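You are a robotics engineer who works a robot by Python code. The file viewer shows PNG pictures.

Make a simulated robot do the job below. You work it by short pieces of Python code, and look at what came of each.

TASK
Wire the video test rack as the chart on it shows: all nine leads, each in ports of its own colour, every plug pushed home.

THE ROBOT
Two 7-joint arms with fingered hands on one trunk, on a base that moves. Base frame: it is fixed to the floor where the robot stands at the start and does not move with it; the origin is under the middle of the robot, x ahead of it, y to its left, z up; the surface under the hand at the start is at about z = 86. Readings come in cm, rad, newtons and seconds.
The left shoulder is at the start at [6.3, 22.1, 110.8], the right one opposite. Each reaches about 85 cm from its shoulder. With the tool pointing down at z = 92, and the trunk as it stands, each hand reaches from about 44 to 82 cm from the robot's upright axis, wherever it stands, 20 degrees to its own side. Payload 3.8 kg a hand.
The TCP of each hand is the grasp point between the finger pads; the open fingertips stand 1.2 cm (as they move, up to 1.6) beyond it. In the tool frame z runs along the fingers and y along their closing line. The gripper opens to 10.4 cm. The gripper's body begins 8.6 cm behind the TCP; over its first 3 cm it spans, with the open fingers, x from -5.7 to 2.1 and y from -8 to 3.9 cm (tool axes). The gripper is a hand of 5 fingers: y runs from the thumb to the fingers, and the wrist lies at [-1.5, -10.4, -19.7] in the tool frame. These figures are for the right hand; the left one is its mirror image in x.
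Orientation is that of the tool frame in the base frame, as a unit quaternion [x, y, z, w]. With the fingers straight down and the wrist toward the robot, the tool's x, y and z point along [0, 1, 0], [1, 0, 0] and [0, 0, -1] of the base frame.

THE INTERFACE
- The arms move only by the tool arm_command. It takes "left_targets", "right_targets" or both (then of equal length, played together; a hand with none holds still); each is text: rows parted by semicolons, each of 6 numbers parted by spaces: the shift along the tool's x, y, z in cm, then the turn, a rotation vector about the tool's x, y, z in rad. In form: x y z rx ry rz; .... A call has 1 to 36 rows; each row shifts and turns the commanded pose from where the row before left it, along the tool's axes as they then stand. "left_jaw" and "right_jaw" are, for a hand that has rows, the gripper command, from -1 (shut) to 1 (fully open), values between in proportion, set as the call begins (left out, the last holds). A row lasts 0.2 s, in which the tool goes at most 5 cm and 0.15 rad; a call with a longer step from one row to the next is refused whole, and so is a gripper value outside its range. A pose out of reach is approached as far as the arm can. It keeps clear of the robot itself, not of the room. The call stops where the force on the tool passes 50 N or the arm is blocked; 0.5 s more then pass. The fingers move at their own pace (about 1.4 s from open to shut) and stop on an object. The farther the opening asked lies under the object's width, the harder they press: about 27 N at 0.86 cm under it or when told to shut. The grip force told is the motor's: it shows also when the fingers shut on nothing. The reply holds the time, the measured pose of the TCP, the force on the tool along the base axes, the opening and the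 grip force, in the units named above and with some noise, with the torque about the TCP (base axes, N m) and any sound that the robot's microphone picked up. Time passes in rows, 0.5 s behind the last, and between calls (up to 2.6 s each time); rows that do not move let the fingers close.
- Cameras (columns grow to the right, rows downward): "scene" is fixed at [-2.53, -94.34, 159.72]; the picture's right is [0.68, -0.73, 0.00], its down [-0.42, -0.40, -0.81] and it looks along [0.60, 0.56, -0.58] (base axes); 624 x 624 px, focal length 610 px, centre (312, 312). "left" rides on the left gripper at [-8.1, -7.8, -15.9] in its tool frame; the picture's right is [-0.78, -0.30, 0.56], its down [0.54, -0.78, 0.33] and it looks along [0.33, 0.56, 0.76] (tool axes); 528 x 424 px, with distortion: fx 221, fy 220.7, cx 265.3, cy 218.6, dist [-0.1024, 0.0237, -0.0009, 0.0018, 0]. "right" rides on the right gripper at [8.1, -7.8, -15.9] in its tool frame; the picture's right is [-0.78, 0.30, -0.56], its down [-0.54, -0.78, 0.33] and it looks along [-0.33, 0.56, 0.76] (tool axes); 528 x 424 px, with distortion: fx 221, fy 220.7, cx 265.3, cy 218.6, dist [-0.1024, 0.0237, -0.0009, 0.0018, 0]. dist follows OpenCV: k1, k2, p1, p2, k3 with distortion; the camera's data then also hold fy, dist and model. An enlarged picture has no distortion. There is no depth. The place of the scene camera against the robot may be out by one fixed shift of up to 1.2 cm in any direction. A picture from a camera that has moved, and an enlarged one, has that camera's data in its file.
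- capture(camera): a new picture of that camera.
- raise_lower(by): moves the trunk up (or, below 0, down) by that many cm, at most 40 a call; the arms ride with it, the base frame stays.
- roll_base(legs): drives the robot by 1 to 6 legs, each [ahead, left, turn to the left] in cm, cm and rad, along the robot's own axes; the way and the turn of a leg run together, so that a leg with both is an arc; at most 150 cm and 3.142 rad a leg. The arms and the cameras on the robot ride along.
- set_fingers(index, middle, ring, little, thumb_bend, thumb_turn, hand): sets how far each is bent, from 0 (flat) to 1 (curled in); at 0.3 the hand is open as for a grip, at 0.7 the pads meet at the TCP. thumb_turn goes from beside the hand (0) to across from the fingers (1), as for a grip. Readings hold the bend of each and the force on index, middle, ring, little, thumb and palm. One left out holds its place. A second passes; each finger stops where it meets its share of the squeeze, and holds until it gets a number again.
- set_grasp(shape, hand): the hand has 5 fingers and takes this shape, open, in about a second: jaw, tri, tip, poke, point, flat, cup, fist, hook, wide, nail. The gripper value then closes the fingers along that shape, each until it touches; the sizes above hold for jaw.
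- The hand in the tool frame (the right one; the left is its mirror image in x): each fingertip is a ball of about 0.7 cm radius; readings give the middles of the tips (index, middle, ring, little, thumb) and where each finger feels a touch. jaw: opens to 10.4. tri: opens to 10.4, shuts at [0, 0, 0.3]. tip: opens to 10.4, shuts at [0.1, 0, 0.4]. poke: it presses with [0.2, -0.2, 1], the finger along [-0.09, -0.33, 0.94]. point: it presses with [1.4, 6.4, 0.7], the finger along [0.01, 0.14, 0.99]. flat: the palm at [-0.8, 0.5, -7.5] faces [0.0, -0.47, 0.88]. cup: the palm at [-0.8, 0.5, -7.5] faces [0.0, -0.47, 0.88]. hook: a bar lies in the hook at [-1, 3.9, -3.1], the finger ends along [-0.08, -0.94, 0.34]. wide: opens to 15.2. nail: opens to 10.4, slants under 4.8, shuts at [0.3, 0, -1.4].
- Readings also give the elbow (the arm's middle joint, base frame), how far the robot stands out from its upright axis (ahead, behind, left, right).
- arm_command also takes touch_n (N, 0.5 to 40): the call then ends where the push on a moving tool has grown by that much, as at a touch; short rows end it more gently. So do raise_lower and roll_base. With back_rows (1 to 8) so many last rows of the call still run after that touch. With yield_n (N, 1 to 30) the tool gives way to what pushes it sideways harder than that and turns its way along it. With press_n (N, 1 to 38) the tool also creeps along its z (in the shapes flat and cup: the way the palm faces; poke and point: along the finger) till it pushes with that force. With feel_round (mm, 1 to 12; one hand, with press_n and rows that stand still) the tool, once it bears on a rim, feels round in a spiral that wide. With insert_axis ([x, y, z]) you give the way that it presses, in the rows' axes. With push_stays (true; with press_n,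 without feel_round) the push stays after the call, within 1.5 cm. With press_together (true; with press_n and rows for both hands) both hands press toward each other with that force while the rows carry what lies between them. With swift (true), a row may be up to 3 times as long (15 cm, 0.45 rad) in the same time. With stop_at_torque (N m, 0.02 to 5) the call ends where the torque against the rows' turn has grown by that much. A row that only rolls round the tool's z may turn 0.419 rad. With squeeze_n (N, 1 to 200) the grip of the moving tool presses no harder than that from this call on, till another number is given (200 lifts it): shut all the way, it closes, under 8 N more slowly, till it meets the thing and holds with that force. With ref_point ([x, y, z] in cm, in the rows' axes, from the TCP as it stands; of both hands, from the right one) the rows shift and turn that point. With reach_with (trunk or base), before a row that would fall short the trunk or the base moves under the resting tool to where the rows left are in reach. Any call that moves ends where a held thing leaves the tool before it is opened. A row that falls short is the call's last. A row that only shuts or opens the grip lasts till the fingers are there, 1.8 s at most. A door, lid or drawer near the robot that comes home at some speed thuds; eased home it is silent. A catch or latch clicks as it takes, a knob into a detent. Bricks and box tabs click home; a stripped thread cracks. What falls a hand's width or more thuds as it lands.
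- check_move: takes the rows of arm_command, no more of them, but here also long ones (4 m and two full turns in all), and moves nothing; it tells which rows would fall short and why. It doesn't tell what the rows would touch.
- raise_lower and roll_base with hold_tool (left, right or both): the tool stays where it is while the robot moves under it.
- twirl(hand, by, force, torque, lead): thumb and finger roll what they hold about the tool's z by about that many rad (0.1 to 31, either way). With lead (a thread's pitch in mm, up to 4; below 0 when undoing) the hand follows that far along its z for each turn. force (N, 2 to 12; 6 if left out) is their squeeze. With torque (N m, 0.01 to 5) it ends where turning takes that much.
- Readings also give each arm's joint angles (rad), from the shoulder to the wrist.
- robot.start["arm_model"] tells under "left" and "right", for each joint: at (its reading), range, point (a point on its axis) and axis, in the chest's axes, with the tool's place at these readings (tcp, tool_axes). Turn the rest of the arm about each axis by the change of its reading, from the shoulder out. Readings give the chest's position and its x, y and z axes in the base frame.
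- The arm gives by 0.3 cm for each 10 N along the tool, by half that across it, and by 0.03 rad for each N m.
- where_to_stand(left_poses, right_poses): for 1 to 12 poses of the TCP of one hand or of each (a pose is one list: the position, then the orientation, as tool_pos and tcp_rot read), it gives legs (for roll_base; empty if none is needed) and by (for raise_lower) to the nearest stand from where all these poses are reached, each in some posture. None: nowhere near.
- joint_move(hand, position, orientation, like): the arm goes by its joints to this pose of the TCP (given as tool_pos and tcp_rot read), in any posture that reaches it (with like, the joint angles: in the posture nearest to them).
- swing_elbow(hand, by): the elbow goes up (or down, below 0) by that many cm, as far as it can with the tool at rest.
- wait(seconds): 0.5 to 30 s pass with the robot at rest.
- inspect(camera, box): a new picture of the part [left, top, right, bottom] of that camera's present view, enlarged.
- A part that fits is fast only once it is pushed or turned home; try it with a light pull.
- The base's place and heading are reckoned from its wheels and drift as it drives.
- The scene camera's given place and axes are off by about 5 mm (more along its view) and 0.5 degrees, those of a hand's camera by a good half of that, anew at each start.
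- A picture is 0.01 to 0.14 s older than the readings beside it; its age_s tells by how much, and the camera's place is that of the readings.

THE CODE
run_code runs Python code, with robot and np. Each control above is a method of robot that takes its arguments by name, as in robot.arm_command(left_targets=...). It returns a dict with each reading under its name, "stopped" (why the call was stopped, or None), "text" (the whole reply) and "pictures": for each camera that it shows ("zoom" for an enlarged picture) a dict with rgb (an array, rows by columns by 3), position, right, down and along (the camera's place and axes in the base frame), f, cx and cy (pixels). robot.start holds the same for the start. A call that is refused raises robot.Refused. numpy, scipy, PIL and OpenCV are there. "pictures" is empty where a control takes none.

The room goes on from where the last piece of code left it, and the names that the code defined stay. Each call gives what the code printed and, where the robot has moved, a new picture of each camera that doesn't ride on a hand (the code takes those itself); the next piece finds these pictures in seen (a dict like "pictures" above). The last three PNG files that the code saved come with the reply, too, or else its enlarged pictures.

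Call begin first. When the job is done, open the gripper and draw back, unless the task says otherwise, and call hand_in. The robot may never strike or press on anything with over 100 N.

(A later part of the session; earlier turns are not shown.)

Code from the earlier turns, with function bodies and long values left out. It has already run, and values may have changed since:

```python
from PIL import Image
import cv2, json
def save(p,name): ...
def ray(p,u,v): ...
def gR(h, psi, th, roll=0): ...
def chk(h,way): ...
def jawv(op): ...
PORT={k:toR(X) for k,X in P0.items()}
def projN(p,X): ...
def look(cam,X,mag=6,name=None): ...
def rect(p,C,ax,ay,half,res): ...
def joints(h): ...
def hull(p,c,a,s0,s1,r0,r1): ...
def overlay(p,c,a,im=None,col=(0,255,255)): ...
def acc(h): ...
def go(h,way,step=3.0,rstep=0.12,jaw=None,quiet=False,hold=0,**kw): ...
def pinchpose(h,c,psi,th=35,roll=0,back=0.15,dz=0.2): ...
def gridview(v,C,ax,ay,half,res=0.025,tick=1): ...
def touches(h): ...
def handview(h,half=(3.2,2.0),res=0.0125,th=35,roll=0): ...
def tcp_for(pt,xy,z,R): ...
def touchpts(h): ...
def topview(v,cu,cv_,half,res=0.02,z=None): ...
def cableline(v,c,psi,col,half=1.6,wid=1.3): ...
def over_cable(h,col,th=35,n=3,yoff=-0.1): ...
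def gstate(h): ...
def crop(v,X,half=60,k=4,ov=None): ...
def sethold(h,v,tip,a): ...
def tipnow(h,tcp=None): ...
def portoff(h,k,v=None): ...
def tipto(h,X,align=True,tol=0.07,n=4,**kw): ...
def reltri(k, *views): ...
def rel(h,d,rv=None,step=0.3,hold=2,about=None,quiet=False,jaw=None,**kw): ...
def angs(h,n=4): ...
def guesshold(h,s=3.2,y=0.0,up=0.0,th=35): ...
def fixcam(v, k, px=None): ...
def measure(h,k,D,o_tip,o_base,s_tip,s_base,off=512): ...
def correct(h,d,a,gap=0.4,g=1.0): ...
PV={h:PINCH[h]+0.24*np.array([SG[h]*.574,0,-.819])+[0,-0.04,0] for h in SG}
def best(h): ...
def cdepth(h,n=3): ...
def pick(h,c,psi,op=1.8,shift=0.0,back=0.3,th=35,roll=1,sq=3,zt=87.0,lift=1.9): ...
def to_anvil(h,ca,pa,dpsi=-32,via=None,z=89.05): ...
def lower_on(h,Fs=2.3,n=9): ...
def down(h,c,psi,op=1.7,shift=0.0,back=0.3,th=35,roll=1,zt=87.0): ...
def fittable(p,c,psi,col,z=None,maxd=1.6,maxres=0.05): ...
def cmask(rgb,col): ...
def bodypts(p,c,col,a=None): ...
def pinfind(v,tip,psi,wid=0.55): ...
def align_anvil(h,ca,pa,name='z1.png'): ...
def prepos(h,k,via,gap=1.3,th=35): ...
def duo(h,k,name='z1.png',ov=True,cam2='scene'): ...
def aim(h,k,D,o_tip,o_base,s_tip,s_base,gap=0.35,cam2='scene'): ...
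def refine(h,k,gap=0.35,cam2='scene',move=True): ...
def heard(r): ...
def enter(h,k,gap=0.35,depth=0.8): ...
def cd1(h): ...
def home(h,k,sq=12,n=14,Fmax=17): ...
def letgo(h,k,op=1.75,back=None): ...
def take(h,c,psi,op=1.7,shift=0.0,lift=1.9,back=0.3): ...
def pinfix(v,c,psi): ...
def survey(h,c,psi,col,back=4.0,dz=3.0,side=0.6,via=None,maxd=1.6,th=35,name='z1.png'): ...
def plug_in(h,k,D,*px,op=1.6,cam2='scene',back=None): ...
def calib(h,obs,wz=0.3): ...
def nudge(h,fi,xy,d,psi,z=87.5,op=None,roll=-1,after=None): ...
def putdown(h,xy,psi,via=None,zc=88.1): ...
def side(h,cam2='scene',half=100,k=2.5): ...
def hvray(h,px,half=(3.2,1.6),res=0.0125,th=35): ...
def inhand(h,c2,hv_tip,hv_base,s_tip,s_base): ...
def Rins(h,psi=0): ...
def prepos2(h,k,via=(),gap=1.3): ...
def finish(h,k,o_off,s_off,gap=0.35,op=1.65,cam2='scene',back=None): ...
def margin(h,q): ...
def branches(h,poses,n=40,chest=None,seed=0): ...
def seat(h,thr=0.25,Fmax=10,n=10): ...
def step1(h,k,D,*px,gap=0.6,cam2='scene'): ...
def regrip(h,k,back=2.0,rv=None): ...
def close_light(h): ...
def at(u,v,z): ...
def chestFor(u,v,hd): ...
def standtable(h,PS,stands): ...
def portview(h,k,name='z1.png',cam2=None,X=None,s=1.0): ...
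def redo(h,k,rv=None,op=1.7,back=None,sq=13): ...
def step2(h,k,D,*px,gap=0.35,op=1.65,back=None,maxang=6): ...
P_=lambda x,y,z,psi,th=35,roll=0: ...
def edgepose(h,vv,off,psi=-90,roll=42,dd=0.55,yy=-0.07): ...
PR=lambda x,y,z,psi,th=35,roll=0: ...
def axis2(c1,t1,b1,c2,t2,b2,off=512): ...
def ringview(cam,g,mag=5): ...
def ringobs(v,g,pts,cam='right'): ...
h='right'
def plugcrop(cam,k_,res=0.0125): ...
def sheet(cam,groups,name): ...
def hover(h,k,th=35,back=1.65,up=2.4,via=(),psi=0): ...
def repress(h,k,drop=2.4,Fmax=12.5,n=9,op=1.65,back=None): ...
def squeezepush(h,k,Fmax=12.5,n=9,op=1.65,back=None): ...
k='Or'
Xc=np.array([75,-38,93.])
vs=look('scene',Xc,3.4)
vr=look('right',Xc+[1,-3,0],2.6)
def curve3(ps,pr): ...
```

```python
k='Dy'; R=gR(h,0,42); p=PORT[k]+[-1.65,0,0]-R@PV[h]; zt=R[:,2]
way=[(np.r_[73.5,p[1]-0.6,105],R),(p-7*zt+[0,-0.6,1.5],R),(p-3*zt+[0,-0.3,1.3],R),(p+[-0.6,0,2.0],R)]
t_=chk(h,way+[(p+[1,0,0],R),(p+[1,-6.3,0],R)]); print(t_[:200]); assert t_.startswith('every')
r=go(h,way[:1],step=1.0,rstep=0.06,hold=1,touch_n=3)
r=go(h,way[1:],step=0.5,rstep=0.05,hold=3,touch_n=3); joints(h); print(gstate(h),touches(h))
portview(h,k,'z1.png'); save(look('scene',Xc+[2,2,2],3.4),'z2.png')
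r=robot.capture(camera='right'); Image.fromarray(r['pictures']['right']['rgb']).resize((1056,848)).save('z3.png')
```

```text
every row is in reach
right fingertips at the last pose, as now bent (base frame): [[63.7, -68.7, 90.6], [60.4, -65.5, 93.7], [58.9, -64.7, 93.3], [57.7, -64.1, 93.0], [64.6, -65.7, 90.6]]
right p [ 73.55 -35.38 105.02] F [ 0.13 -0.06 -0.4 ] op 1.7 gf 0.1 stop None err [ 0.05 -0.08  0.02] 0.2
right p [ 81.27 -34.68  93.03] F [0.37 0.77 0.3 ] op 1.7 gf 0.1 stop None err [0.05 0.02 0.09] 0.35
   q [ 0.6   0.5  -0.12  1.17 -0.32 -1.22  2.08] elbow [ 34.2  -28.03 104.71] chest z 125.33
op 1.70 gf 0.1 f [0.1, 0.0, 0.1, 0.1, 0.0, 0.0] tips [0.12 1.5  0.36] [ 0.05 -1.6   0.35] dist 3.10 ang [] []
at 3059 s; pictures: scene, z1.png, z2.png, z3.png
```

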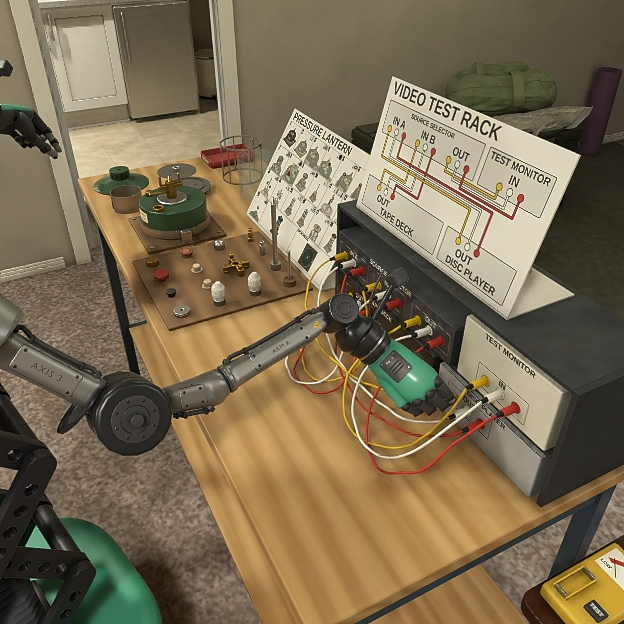

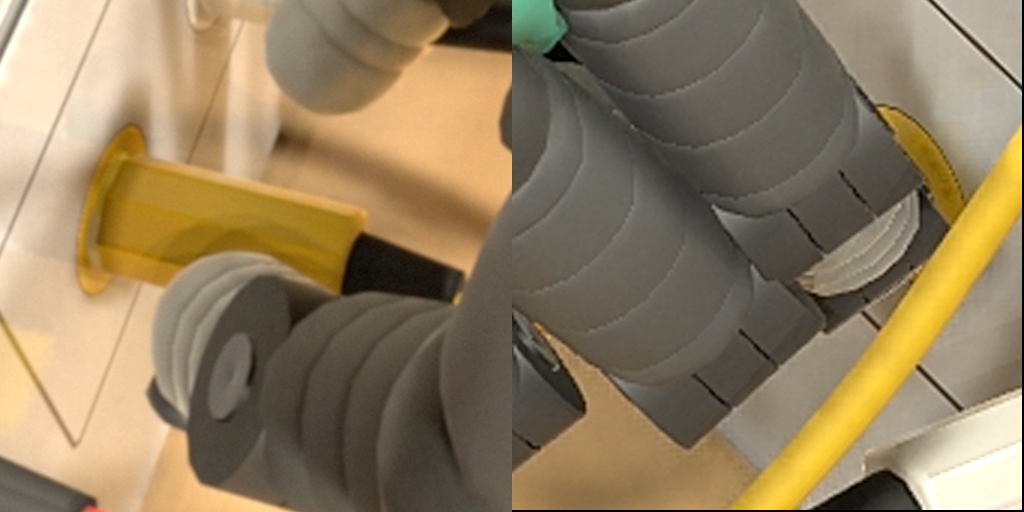

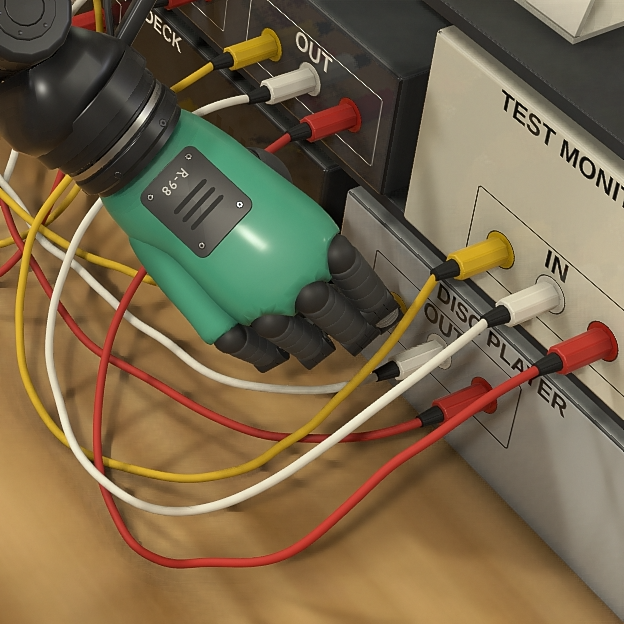

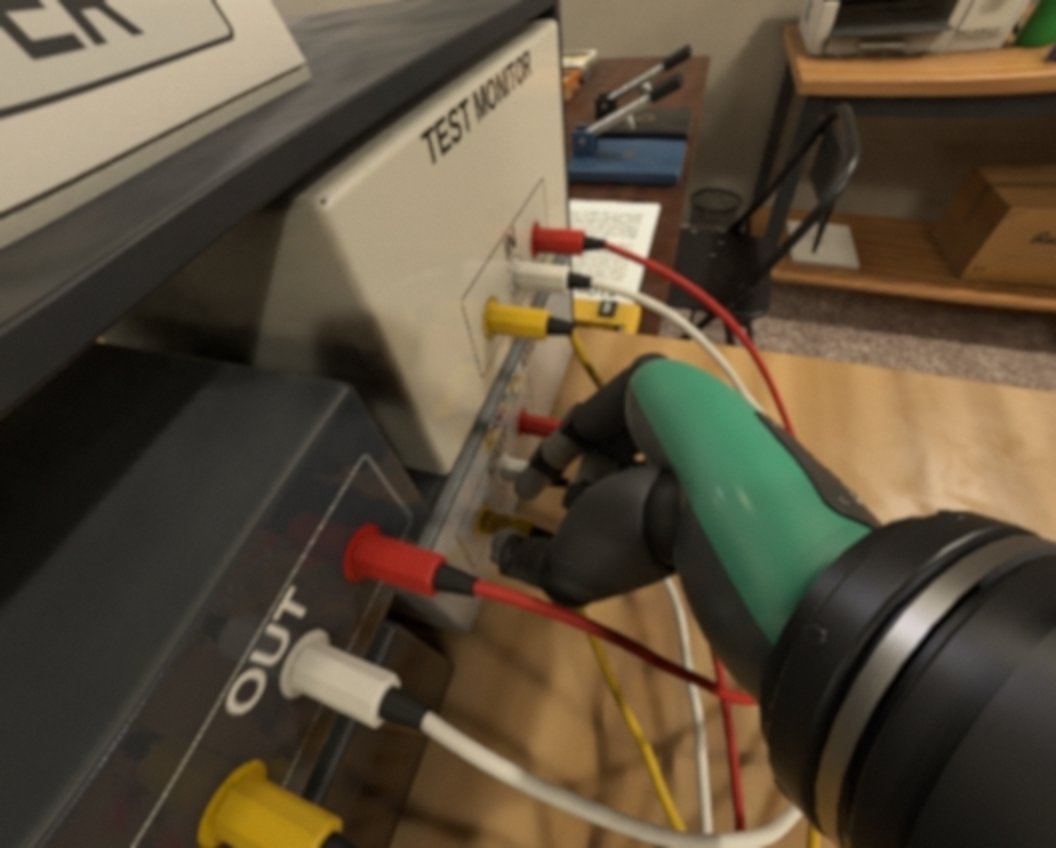

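```python
pb,_=best(h); rel(h,p+[0,0,2.0]-pb,step=0.3,hold=2,touch_n=3); print(best(h)[0]-p)
repress(h,k,drop=2.0,back=[-0.7,0,0.2])
save(look('scene',Xc+[2,2,2],3.4),'z1.png')
```

```text
[ 81.76 -34.65  92.9 ] F [ 0.16 -0.16  0.4 ] 0.0 0.0
[0.03 0.07 1.96]
   [ 81.87 -34.58  90.95] F [-0.58  0.75  0.9 ] 1.5 0.0
[-0.14 -0.79  0.4 ] op 0.67 gf 6.2 f [5.3, 0.0, 0.0, 0.0, 4.4, 0.0] tips [0.11 1.09 0.37] [ 0.01 -1.26  0.21] dist 2.36 ang [-2, -5] 0.158165
   [-3.94 -0.55 -0.6 ] 11.9 10.4 0.084245
   [-4.02 -1.53  0.4 ] 12.0 10.5 0.05515999999999999
   [-9.1   1.13  0.2 ] 11.6 12.1 0.05642
   [-9.54  0.87 -0.2 ] 11.3 11.7 0.07643999999999998
   [-13.29   0.08   0.5 ] 11.5 11.4 0.087115
 open [0.2  0.92 1.5 ] [2.5, 0.0, 0.0, 0.0, 0.1, 0.0]
at 3083 s; pictures: scene, z2.png, z3.png, z1.png
```

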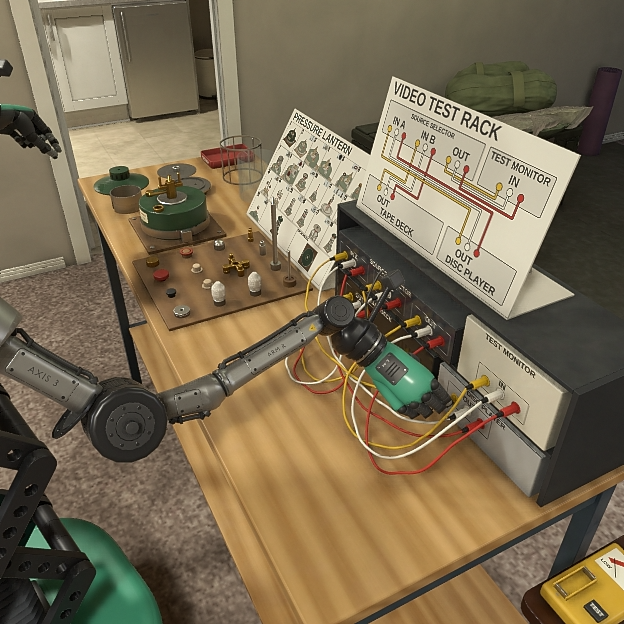

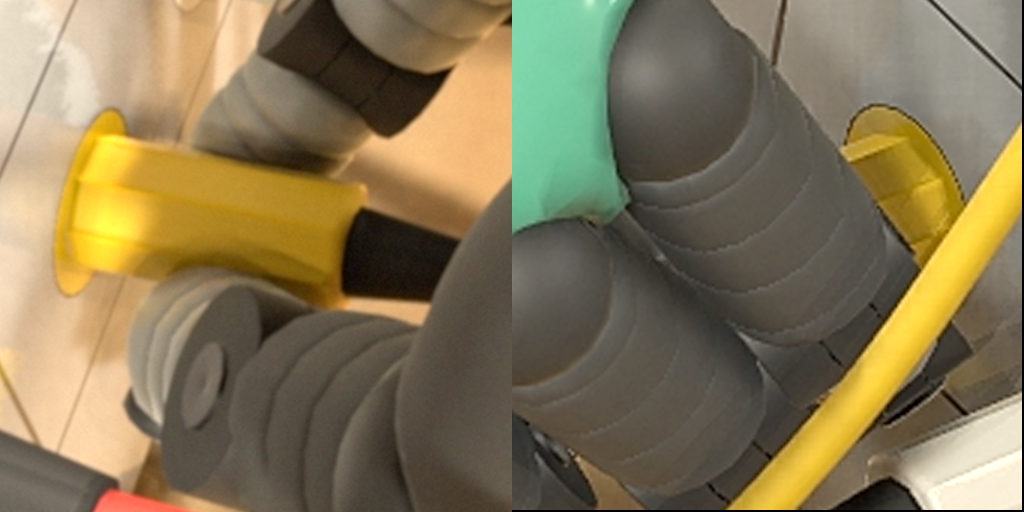

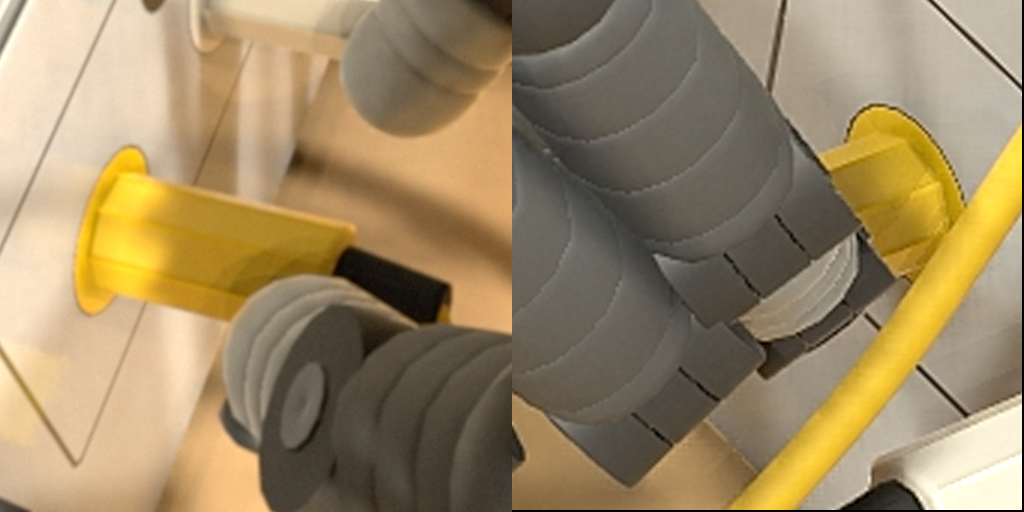

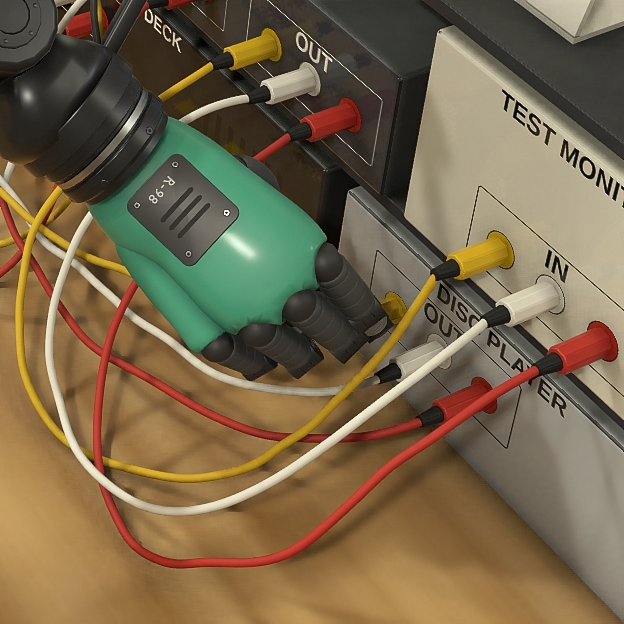

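```python
k='Dw'; p=PORT[k]+[-1.65,0,0]-R@PV[h]
r=go(h,[(p+[-1.4,0,2.0],R)],step=0.3,hold=3,touch_n=2.5); print(gstate(h),touches(h))
if not r['stopped']:
    pb,_=best(h); rel(h,p+[0,0.03,1.9]-pb,step=0.25,hold=3,touch_n=2.5); print(best(h)[0]-p,touches(h))
portview(h,k,'z1.png'); save(look('scene',Xc+[2,0,2],3.4),'z2.png')
r=robot.capture(camera='right'); Image.fromarray(r['pictures']['right']['rgb']).resize((1056,848)).save('z3.png')
```

```text
right p [ 80.44 -37.84  92.92] F [ 0.11  0.89 -0.5 ] op 1.82 gf 0.0 stop None err [ 0.02  0.06 -0.02] 0.4
op 1.82 gf 0.0 f [0.0, 0.0, 0.0, 0.1, 0.0, 0.0] tips [0.08 1.44 0.39] [ 0.01 -1.54  0.34] dist 2.98 ang [] []
   [ 81.82 -37.87  92.74] F [ 0.16 -0.16 -0.4 ] 0.1 0.0
[ 0.02 -0.01  1.8 ] []
at 3088 s; pictures: scene, z1.png, z2.png, z3.png
```

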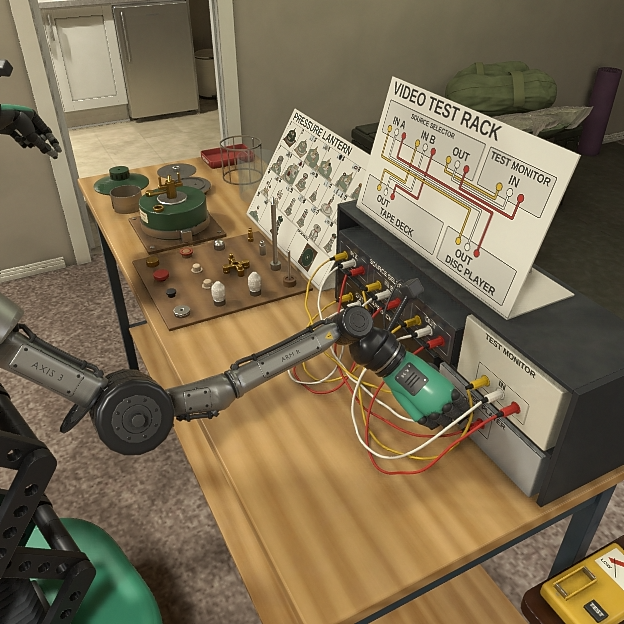

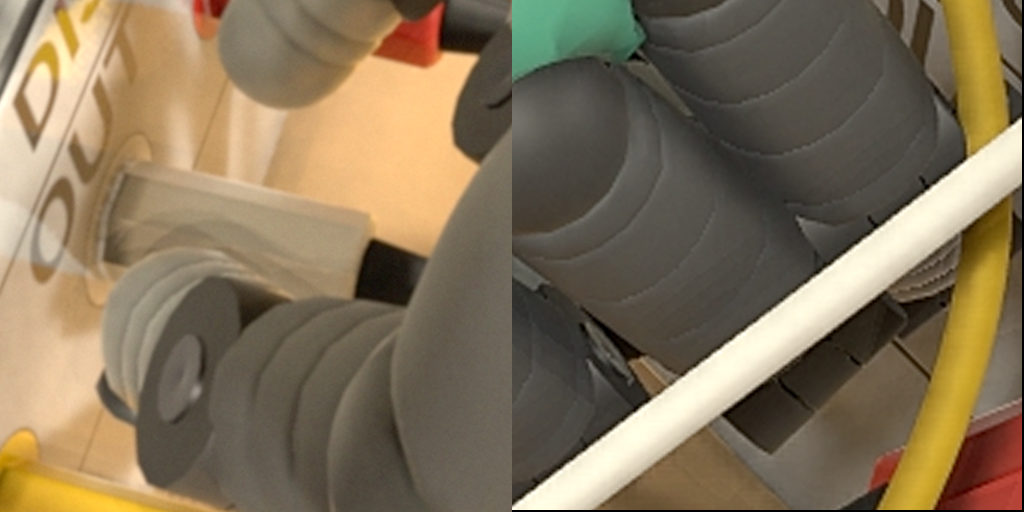

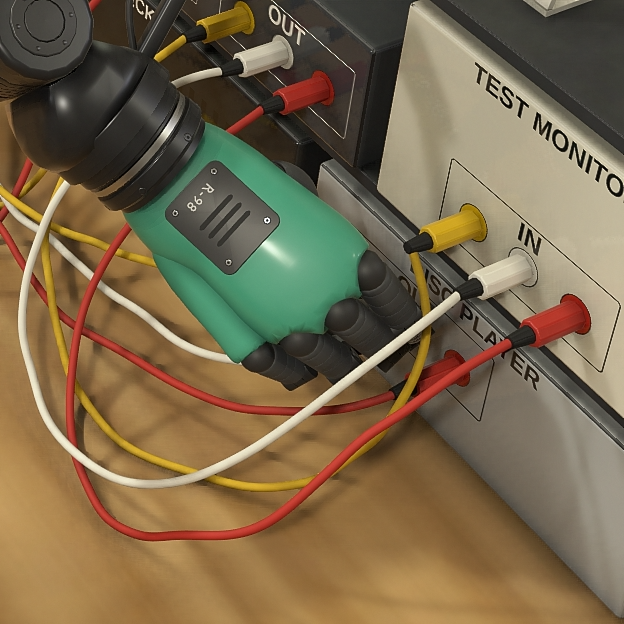

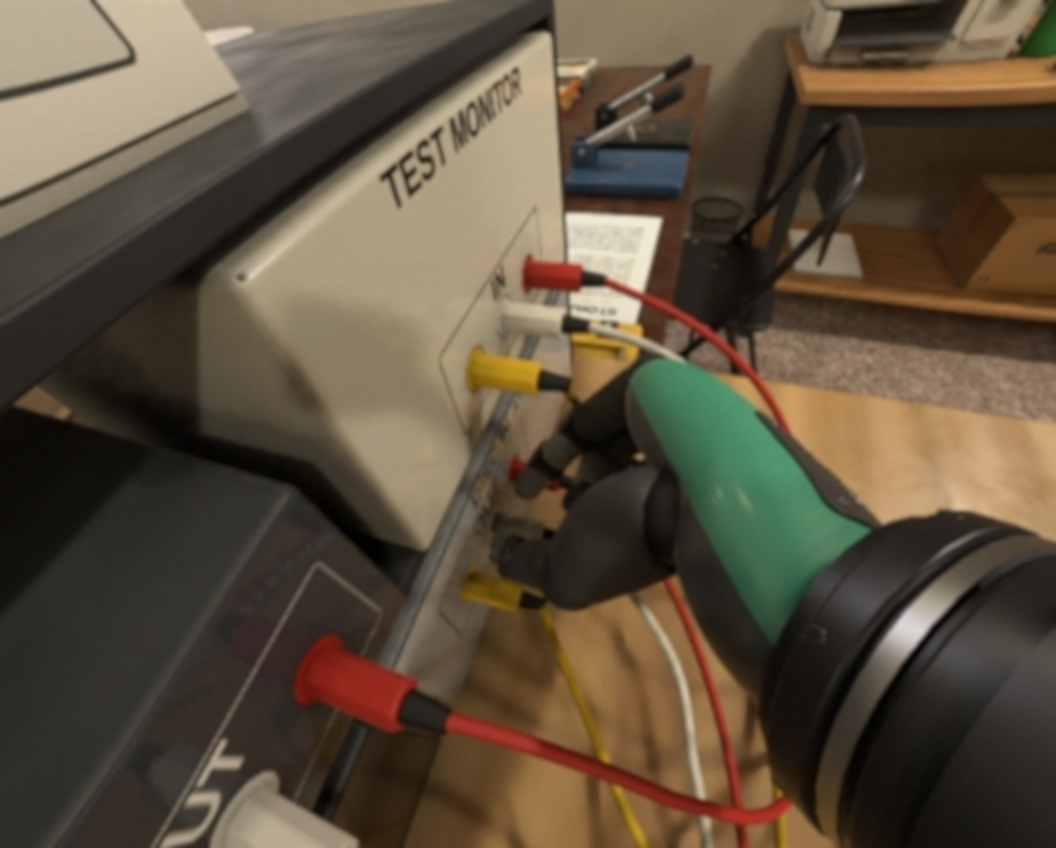

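```python
repress(h,k,drop=1.8,back=[-0.7,0,0.2])
save(look('scene',Xc+[2,0,2],3.4),'z1.png')
```

```text
[ 81.79 -37.96  91.07] F [0.62 0.64 1.2 ] 1.5 0.4
[-1.07 -0.27  0.  ] op 0.87 gf 5.9 f [5.7, 0.0, 0.1, 0.1, 5.6, 0.0] tips [0.13 1.11 0.39] [-0.03 -1.2   0.3 ] dist 2.32 ang [0, -7] 0.23336249999999997
   [-4.08 -0.17 -0.8 ] 11.9 11.2 0.23541
   [-7.14 -0.51  0.5 ] 12.0 11.6 0.22725499999999998
   [-8.77 -0.98  0.  ] 11.9 12.0 0.253505
   [-10.76   0.44  -0.5 ] 11.7 13.0 0.24734499999999998
   [-11.68   0.33   0.5 ] 12.1 13.0 0.30964499999999995
   [-12.44   0.38   0.4 ] 11.9 13.3 0.282625
   [-13.42   0.45  -0.2 ] 11.7 13.4 0.333025
 open [0.08 0.67 0.7 ] [1.8, 0.1, 0.0, 0.0, 0.0, 0.0]
at 3114 s; pictures: scene, z2.png, z3.png, z1.png
```

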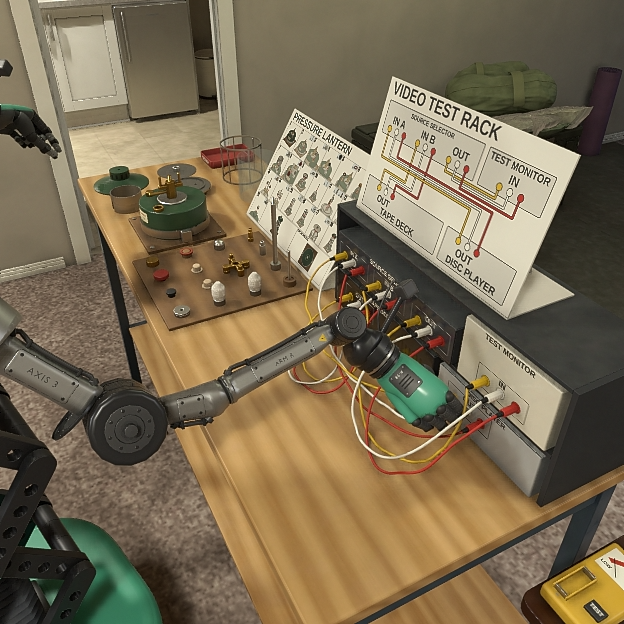

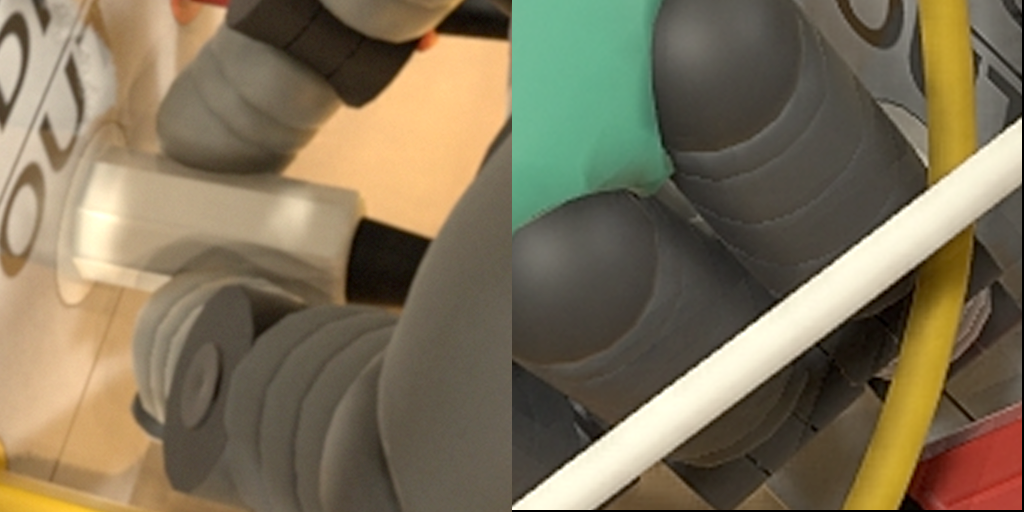

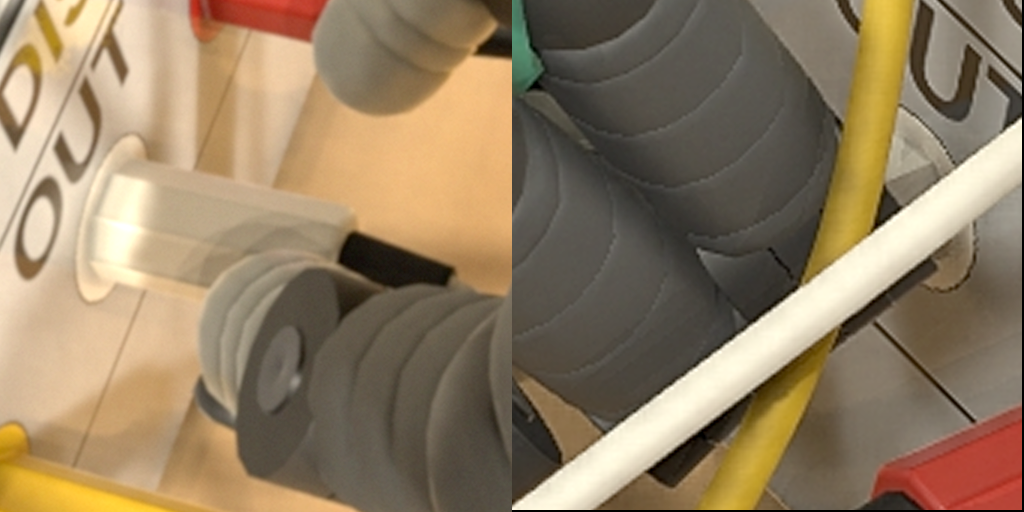

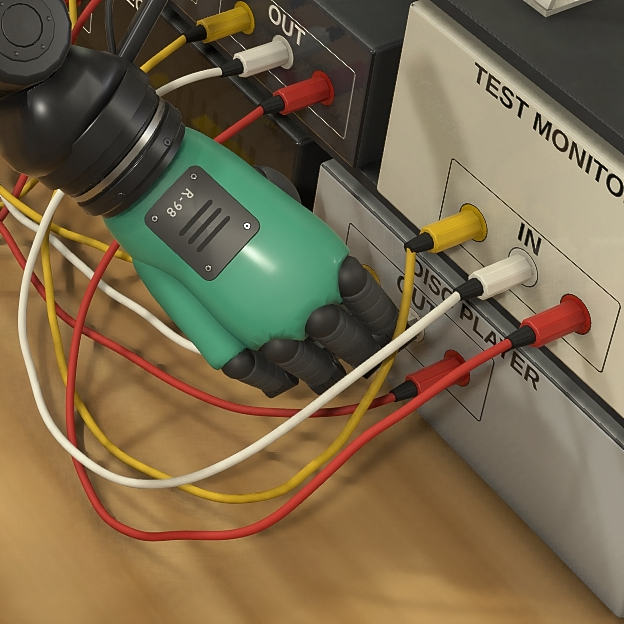

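```python
k='Dr'; p=PORT[k]+[-1.65,0,0]-R@PV[h]
r=go(h,[(p+[-1.5,0,1.9],R)],step=0.3,hold=3,touch_n=2.5); print(gstate(h),touches(h))
if not r['stopped']:
    pb,_=best(h); rel(h,p+[-0.1,0.03,1.7]-pb,step=0.25,hold=3,touch_n=2.5); print(best(h)[0]-p,touches(h))
portview(h,k,'z1.png'); save(look('scene',Xc+[2,-2,2],3.4),'z2.png')
r=robot.capture(camera='right'); Image.fromarray(r['pictures']['right']['rgb']).resize((1056,848)).save('z3.png')
```

```text
right p [ 80.6  -40.88  92.88] F [ 0.87  0.84 -0.2 ] op 1.52 gf 0.1 stop None err [0.28 0.22 0.05] 0.39
op 1.52 gf 0.1 f [0.1, 0.0, 0.1, 0.0, 0.1, 0.0] tips [-0.01  1.58  0.36] [-0.02 -1.65  0.37] dist 3.23 ang [] []
   [ 81.61 -41.22  92.67] F [-1.14 -0.08 -0.3 ] 0.0 0.0
[-0.19 -0.07  1.8 ] []
at 3119 s; pictures: scene, z1.png, z2.png, z3.png
```

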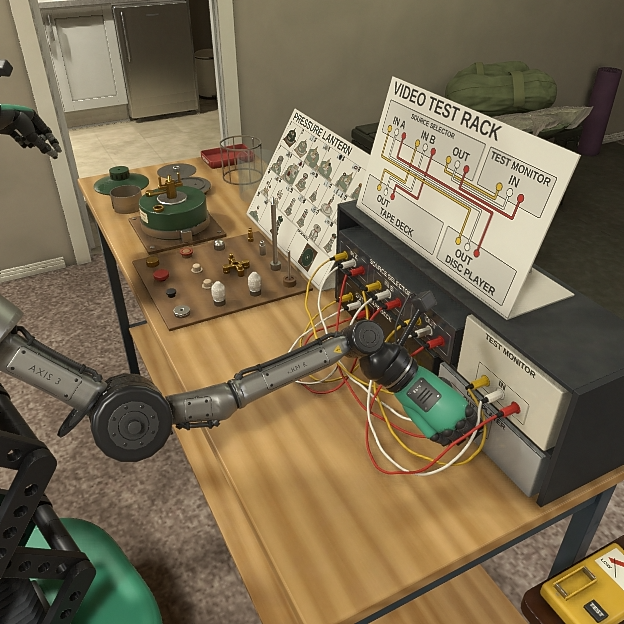

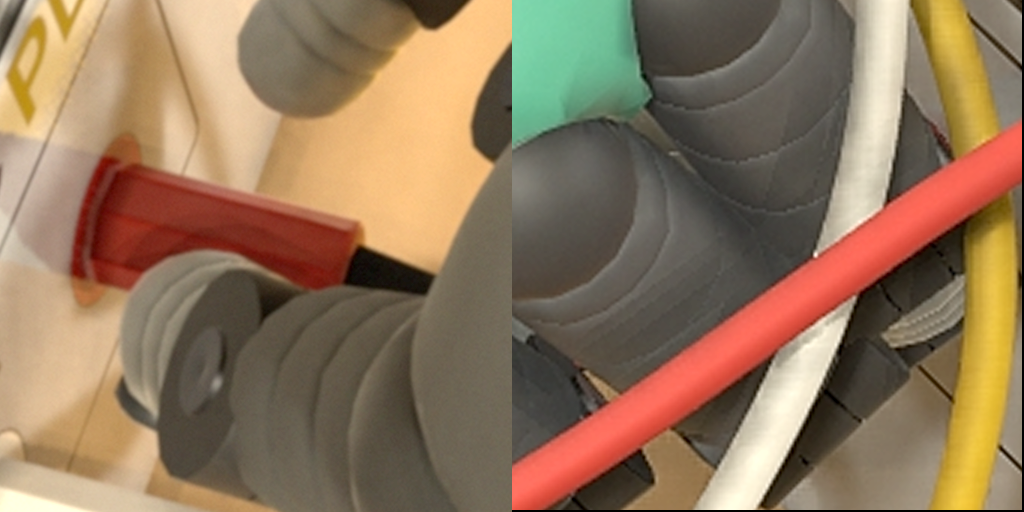

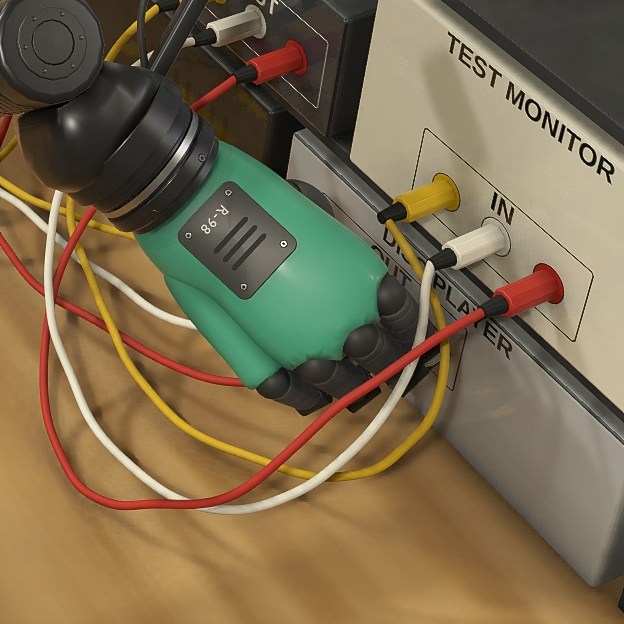

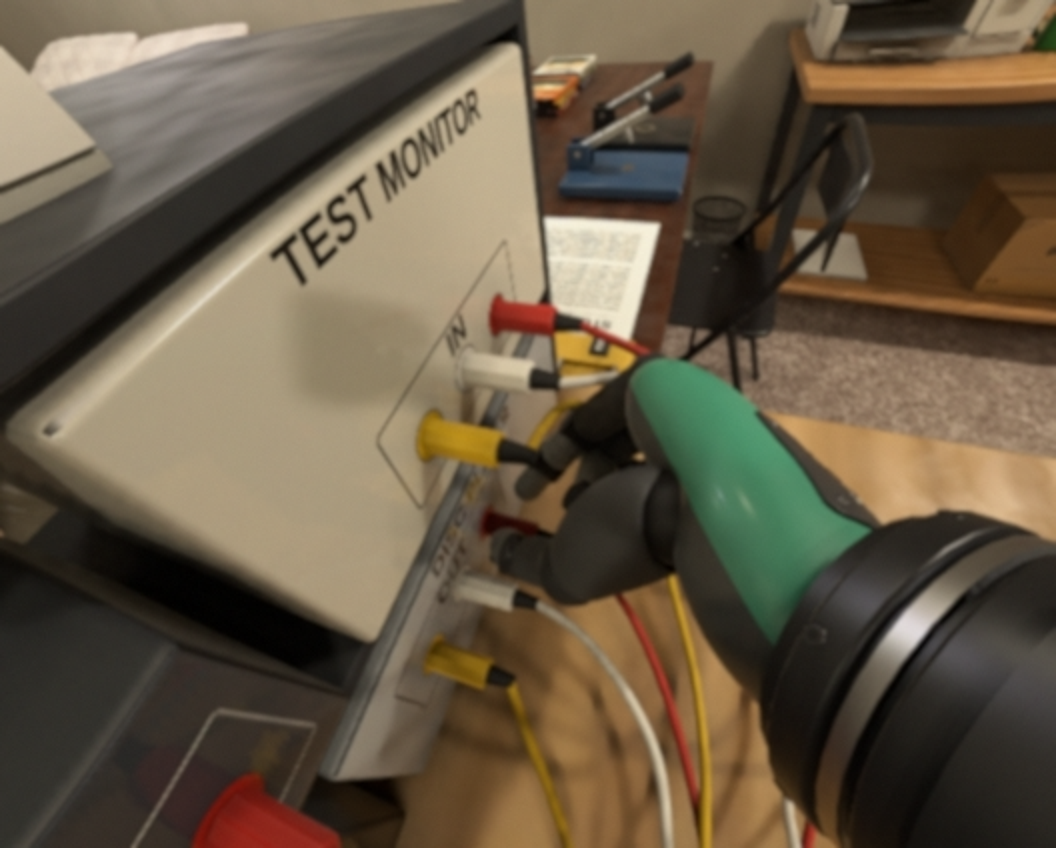

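```python
rel(h,[0.1,0.08,0],step=0.1,hold=2,quiet=True)
repress(h,k,drop=1.85,back=[-0.7,0,0.2])
save(look('scene',Xc+[2,-2,2],3.4),'z1.png')
```

```text
[ 81.73 -41.2   90.72] F [ 0.46 -0.69  0.7 ] 0.0 1.6
[-1.61 -0.25  0.4 ] op 0.00 gf 0.0 f [3.4, 0.1, 0.1, 0.1, 3.1, 0.1] tips [0.07 1.13 0.57] [ 0.07 -1.19  0.41] dist 2.33 ang [-16, -12] 0.19399625
   [-6.61 -2.02 -1.6 ] 15.5 12.3 -0.03276000000000001
   [-9.18 -1.34  0.1 ] 15.0 12.7 -0.03146499999999998
   [-9.89 -0.53  0.  ] 14.8 12.8 -0.06705999999999998
   [-12.22  -1.14  -0.1 ] 17.7 13.8 -0.02981999999999997
   [-14.07  -1.9   -0.3 ] 19.4 13.8 -0.010150000000000006
 open [-0.74  0.59  0.1 ] [0.0, 0.0, 0.1, 0.0, 0.2, 0.0]
at 3145 s; pictures: scene, z2.png, z3.png, z1.png
```

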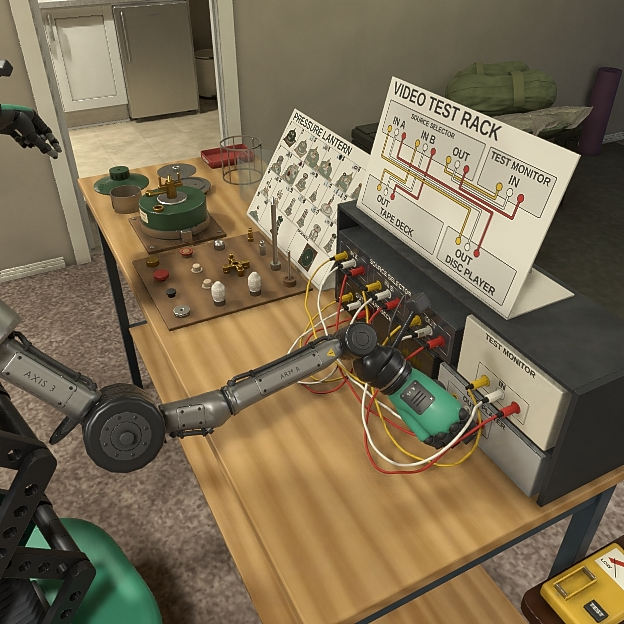

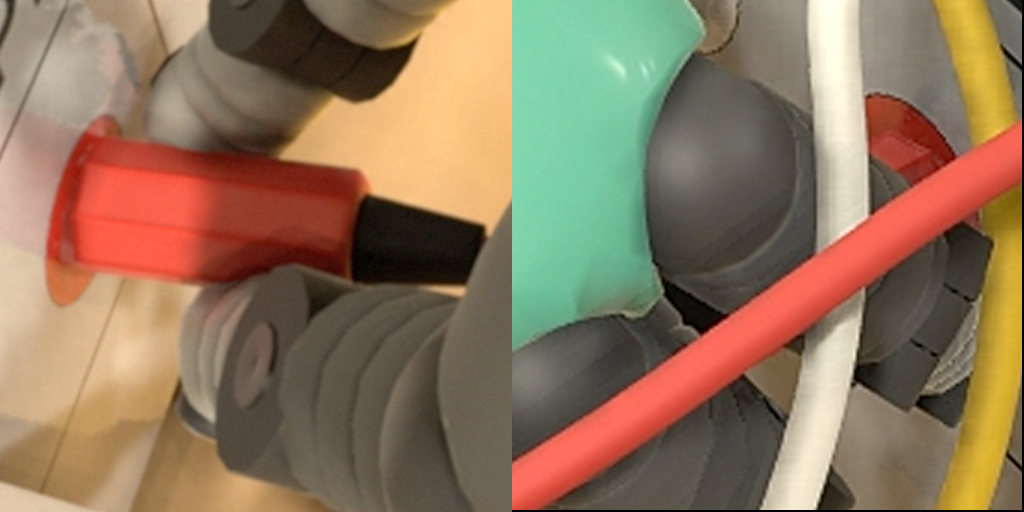

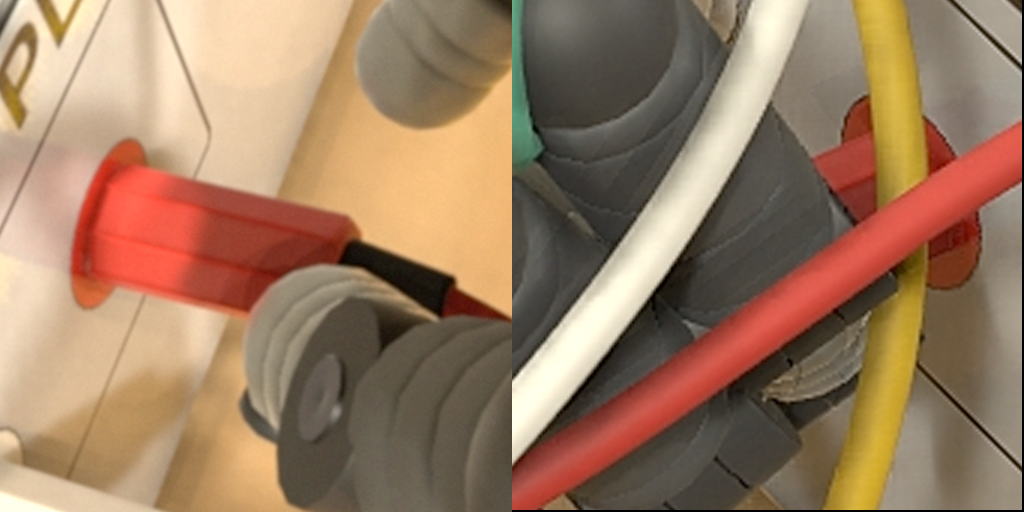

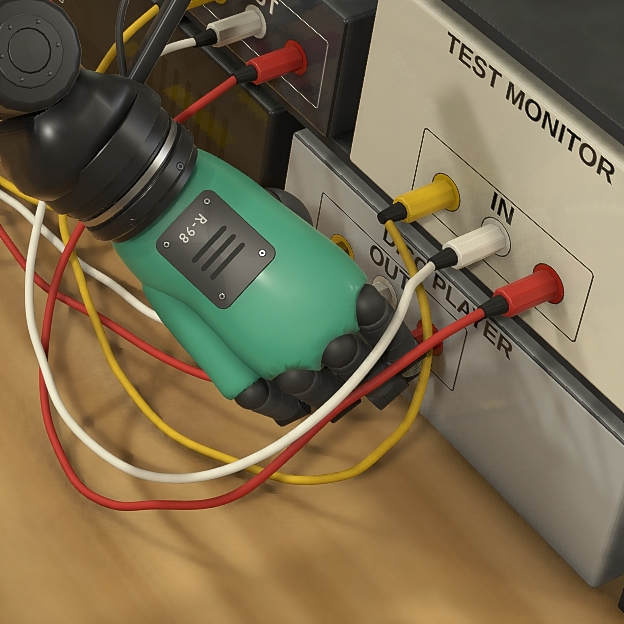

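```python
pD=PORT['Dy']+[-1.65,0,0]-R@PV[h]; zt=R[:,2]
r=go(h,[(pD+[-1.6,-0.3,2.1],R)],step=0.4,hold=2,touch_n=2.5); assert not r['stopped']
r=go(h,[(pD-7*zt+[0,-0.6,1.5],R),(np.r_[73.5,pD[1]-0.6,105],R)],step=0.5,hold=2,touch_n=2.5); assert not r['stopped']
save(look('scene',Xc+[0,2,2],3.0),'z2.png')
r=go(h,[PR(75,-30,106.5,0,25),PR(78,-28,106,0,13)],step=0.7,rstep=0.05,hold=3,touch_n=3); joints(h); p_,R_=acc(h); print('camera',p_+R_@np.array([8.1,-7.8,-15.9]))
sheet(h,'OMD','z1.png')
```

```text
right p [ 80.34 -35.11  93.07] F [ 0.04 -0.41 -0.2 ] op 1.95 gf 0.0 stop None err [ 0.12 -0.11  0.03] 0.3
right p [ 73.42 -35.36 104.96] F [-0.06 -0.44 -0.3 ] op 1.95 gf 0.1 stop None err [-0.08 -0.06 -0.04] 0.64
right p [ 78.1  -27.92 105.99] F [-0.32 -0.01 -0.2 ] op 1.95 gf 0.0 stop None err [ 0.1   0.08 -0.01] 0.47
   q [ 1.06  0.39 -0.21  1.04 -0.28 -1.87  1.61] elbow [ 41.72 -23.06 113.18] chest z 125.2
camera [ 82.3  -20.13 123.34]
at 3160 s; pictures: scene, z2.png, z1.png
```

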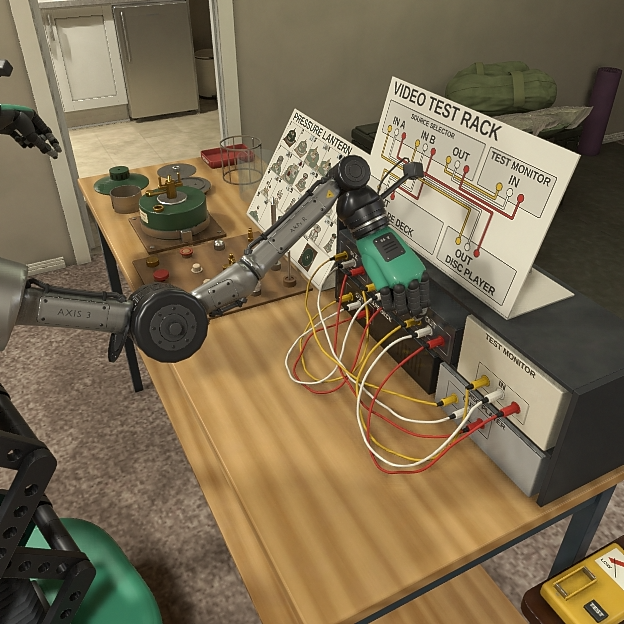

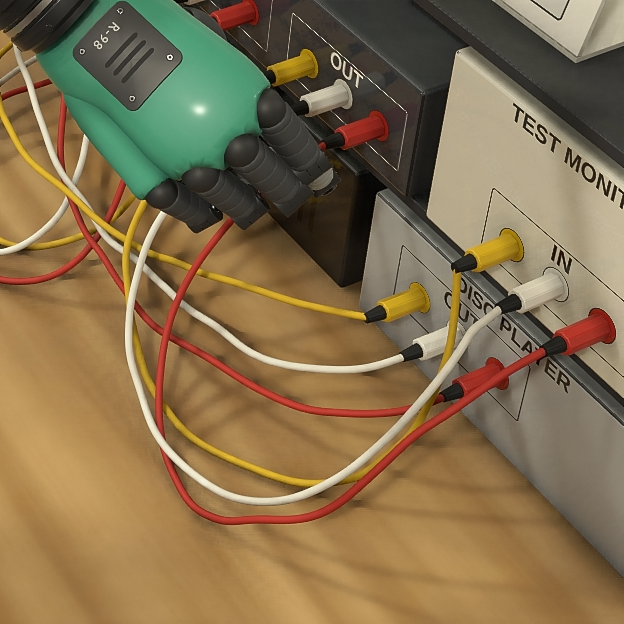

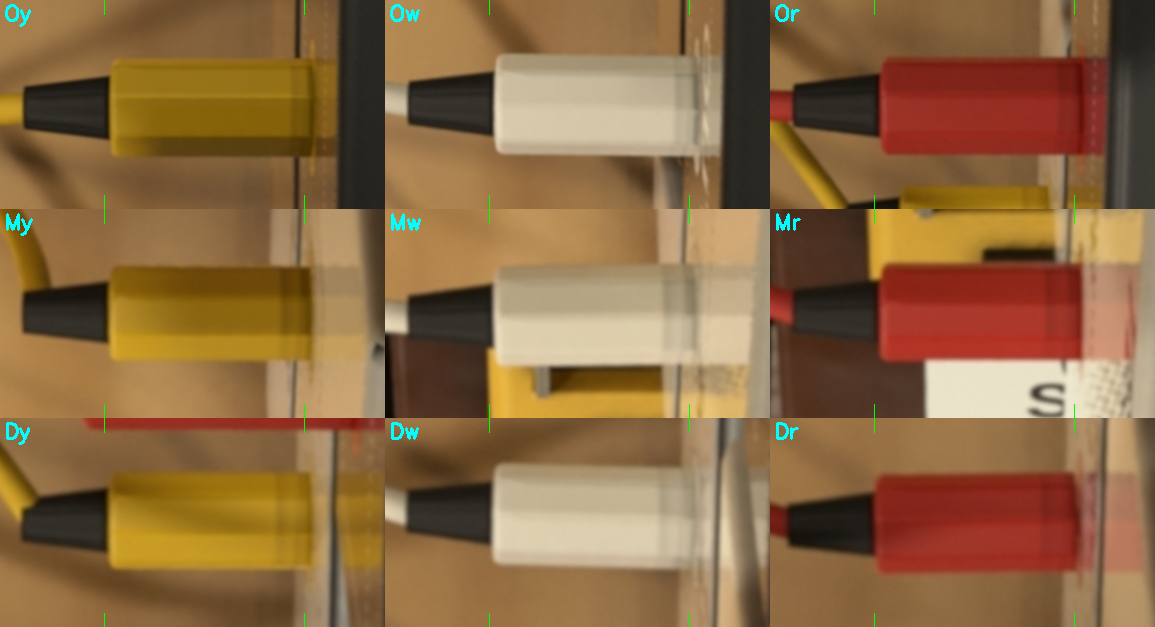

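```python
def plugend(cam,k_,res=0.005,n=4):
    X=PORT[k_]-[0.1,0,0]; ims=[]
    for i in range(n):
        v=look(cam,X,6); dv=X-v['position']; dv/=np.linalg.norm(dv); ax=np.array([1.,0,0]); ay=np.cross(dv,ax); ay/=np.linalg.norm(ay)
        ims.append(rect(v,X,ax,ay,(0.9,1.1),res)[0].astype(float))
    im=np.mean(ims,0).astype(np.uint8).copy(); cv2.putText(im,k_,(4,24),cv2.FONT_HERSHEY_SIMPLEX,0.8,(0,255,255),2); return im
Image.fromarray(np.hstack([plugend(h,k_) for k_ in ('Dy','Dw','Dr','Mr')])).save('z1.png')
```

```text
at 3160 s; pictures: z1.png
```

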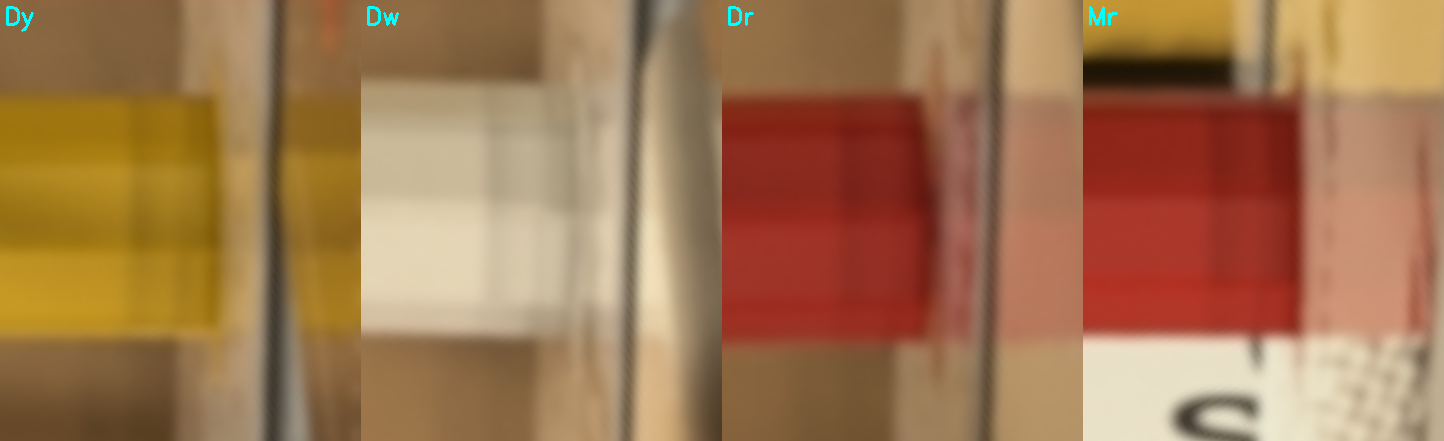

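```python
k='Dr'; R=gR(h,0,42); p=PORT[k]+[-1.65,0,0]-R@PV[h]
r=go(h,[PR(75,-30,106.5,0,28),(np.r_[73.5,pD[1]-0.6,105],R)],step=1.0,rstep=0.06,hold=1,touch_n=3,jaw=jawv(1.7)); assert not r['stopped']
r=go(h,[(pD-7*zt+[0,-0.6,1.5],R),(pD-3*zt+[0,-0.3,1.3],R),(pD+[-1.4,-0.3,2.0],R)],step=0.5,hold=2,touch_n=3); assert not r['stopped']
r=go(h,[(p+[-1.4,0,1.9],R)],step=0.3,hold=3,touch_n=2.5); assert not r['stopped']
pb,_=best(h); r=rel(h,p+[-0.05,0.08,1.8]-pb,step=0.25,hold=3,touch_n=2.5); print(best(h)[0]-p,touches(h),gstate(h))
portview(h,k,'z1.png'); save(look('scene',Xc+[2,-2,2],3.4),'z2.png')
```

```text
right p [ 73.54 -35.27 105.12] F [ 0.49 -0.78  0.9 ] op 2.0 gf 0.1 stop None err [0.04 0.03 0.12] 0.26
right p [ 80.4  -34.96  92.91] F [0.06 0.13 0.  ] op 2.0 gf 0.1 stop None err [-0.02  0.04 -0.03] 0.28
right p [ 80.42 -41.09  92.81] F [ 0.65  0.55 -0.1 ] op 2.0 gf 0.0 stop None err [-0.01  0.01 -0.03] 0.42
   [ 81.71 -41.12  92.74] F [-0.86  0.33 -0.2 ] 0.1 0.0
[-0.08 -0.02  1.89] [] op 1.72 gf 0.1 f [0.1, 0.0, 0.0, 0.0, 0.0, 0.1] tips [0.   1.53 0.4 ] [ 0.07 -1.62  0.32] dist 3.15 ang []
at 3178 s; pictures: scene, z1.png, z2.png
```

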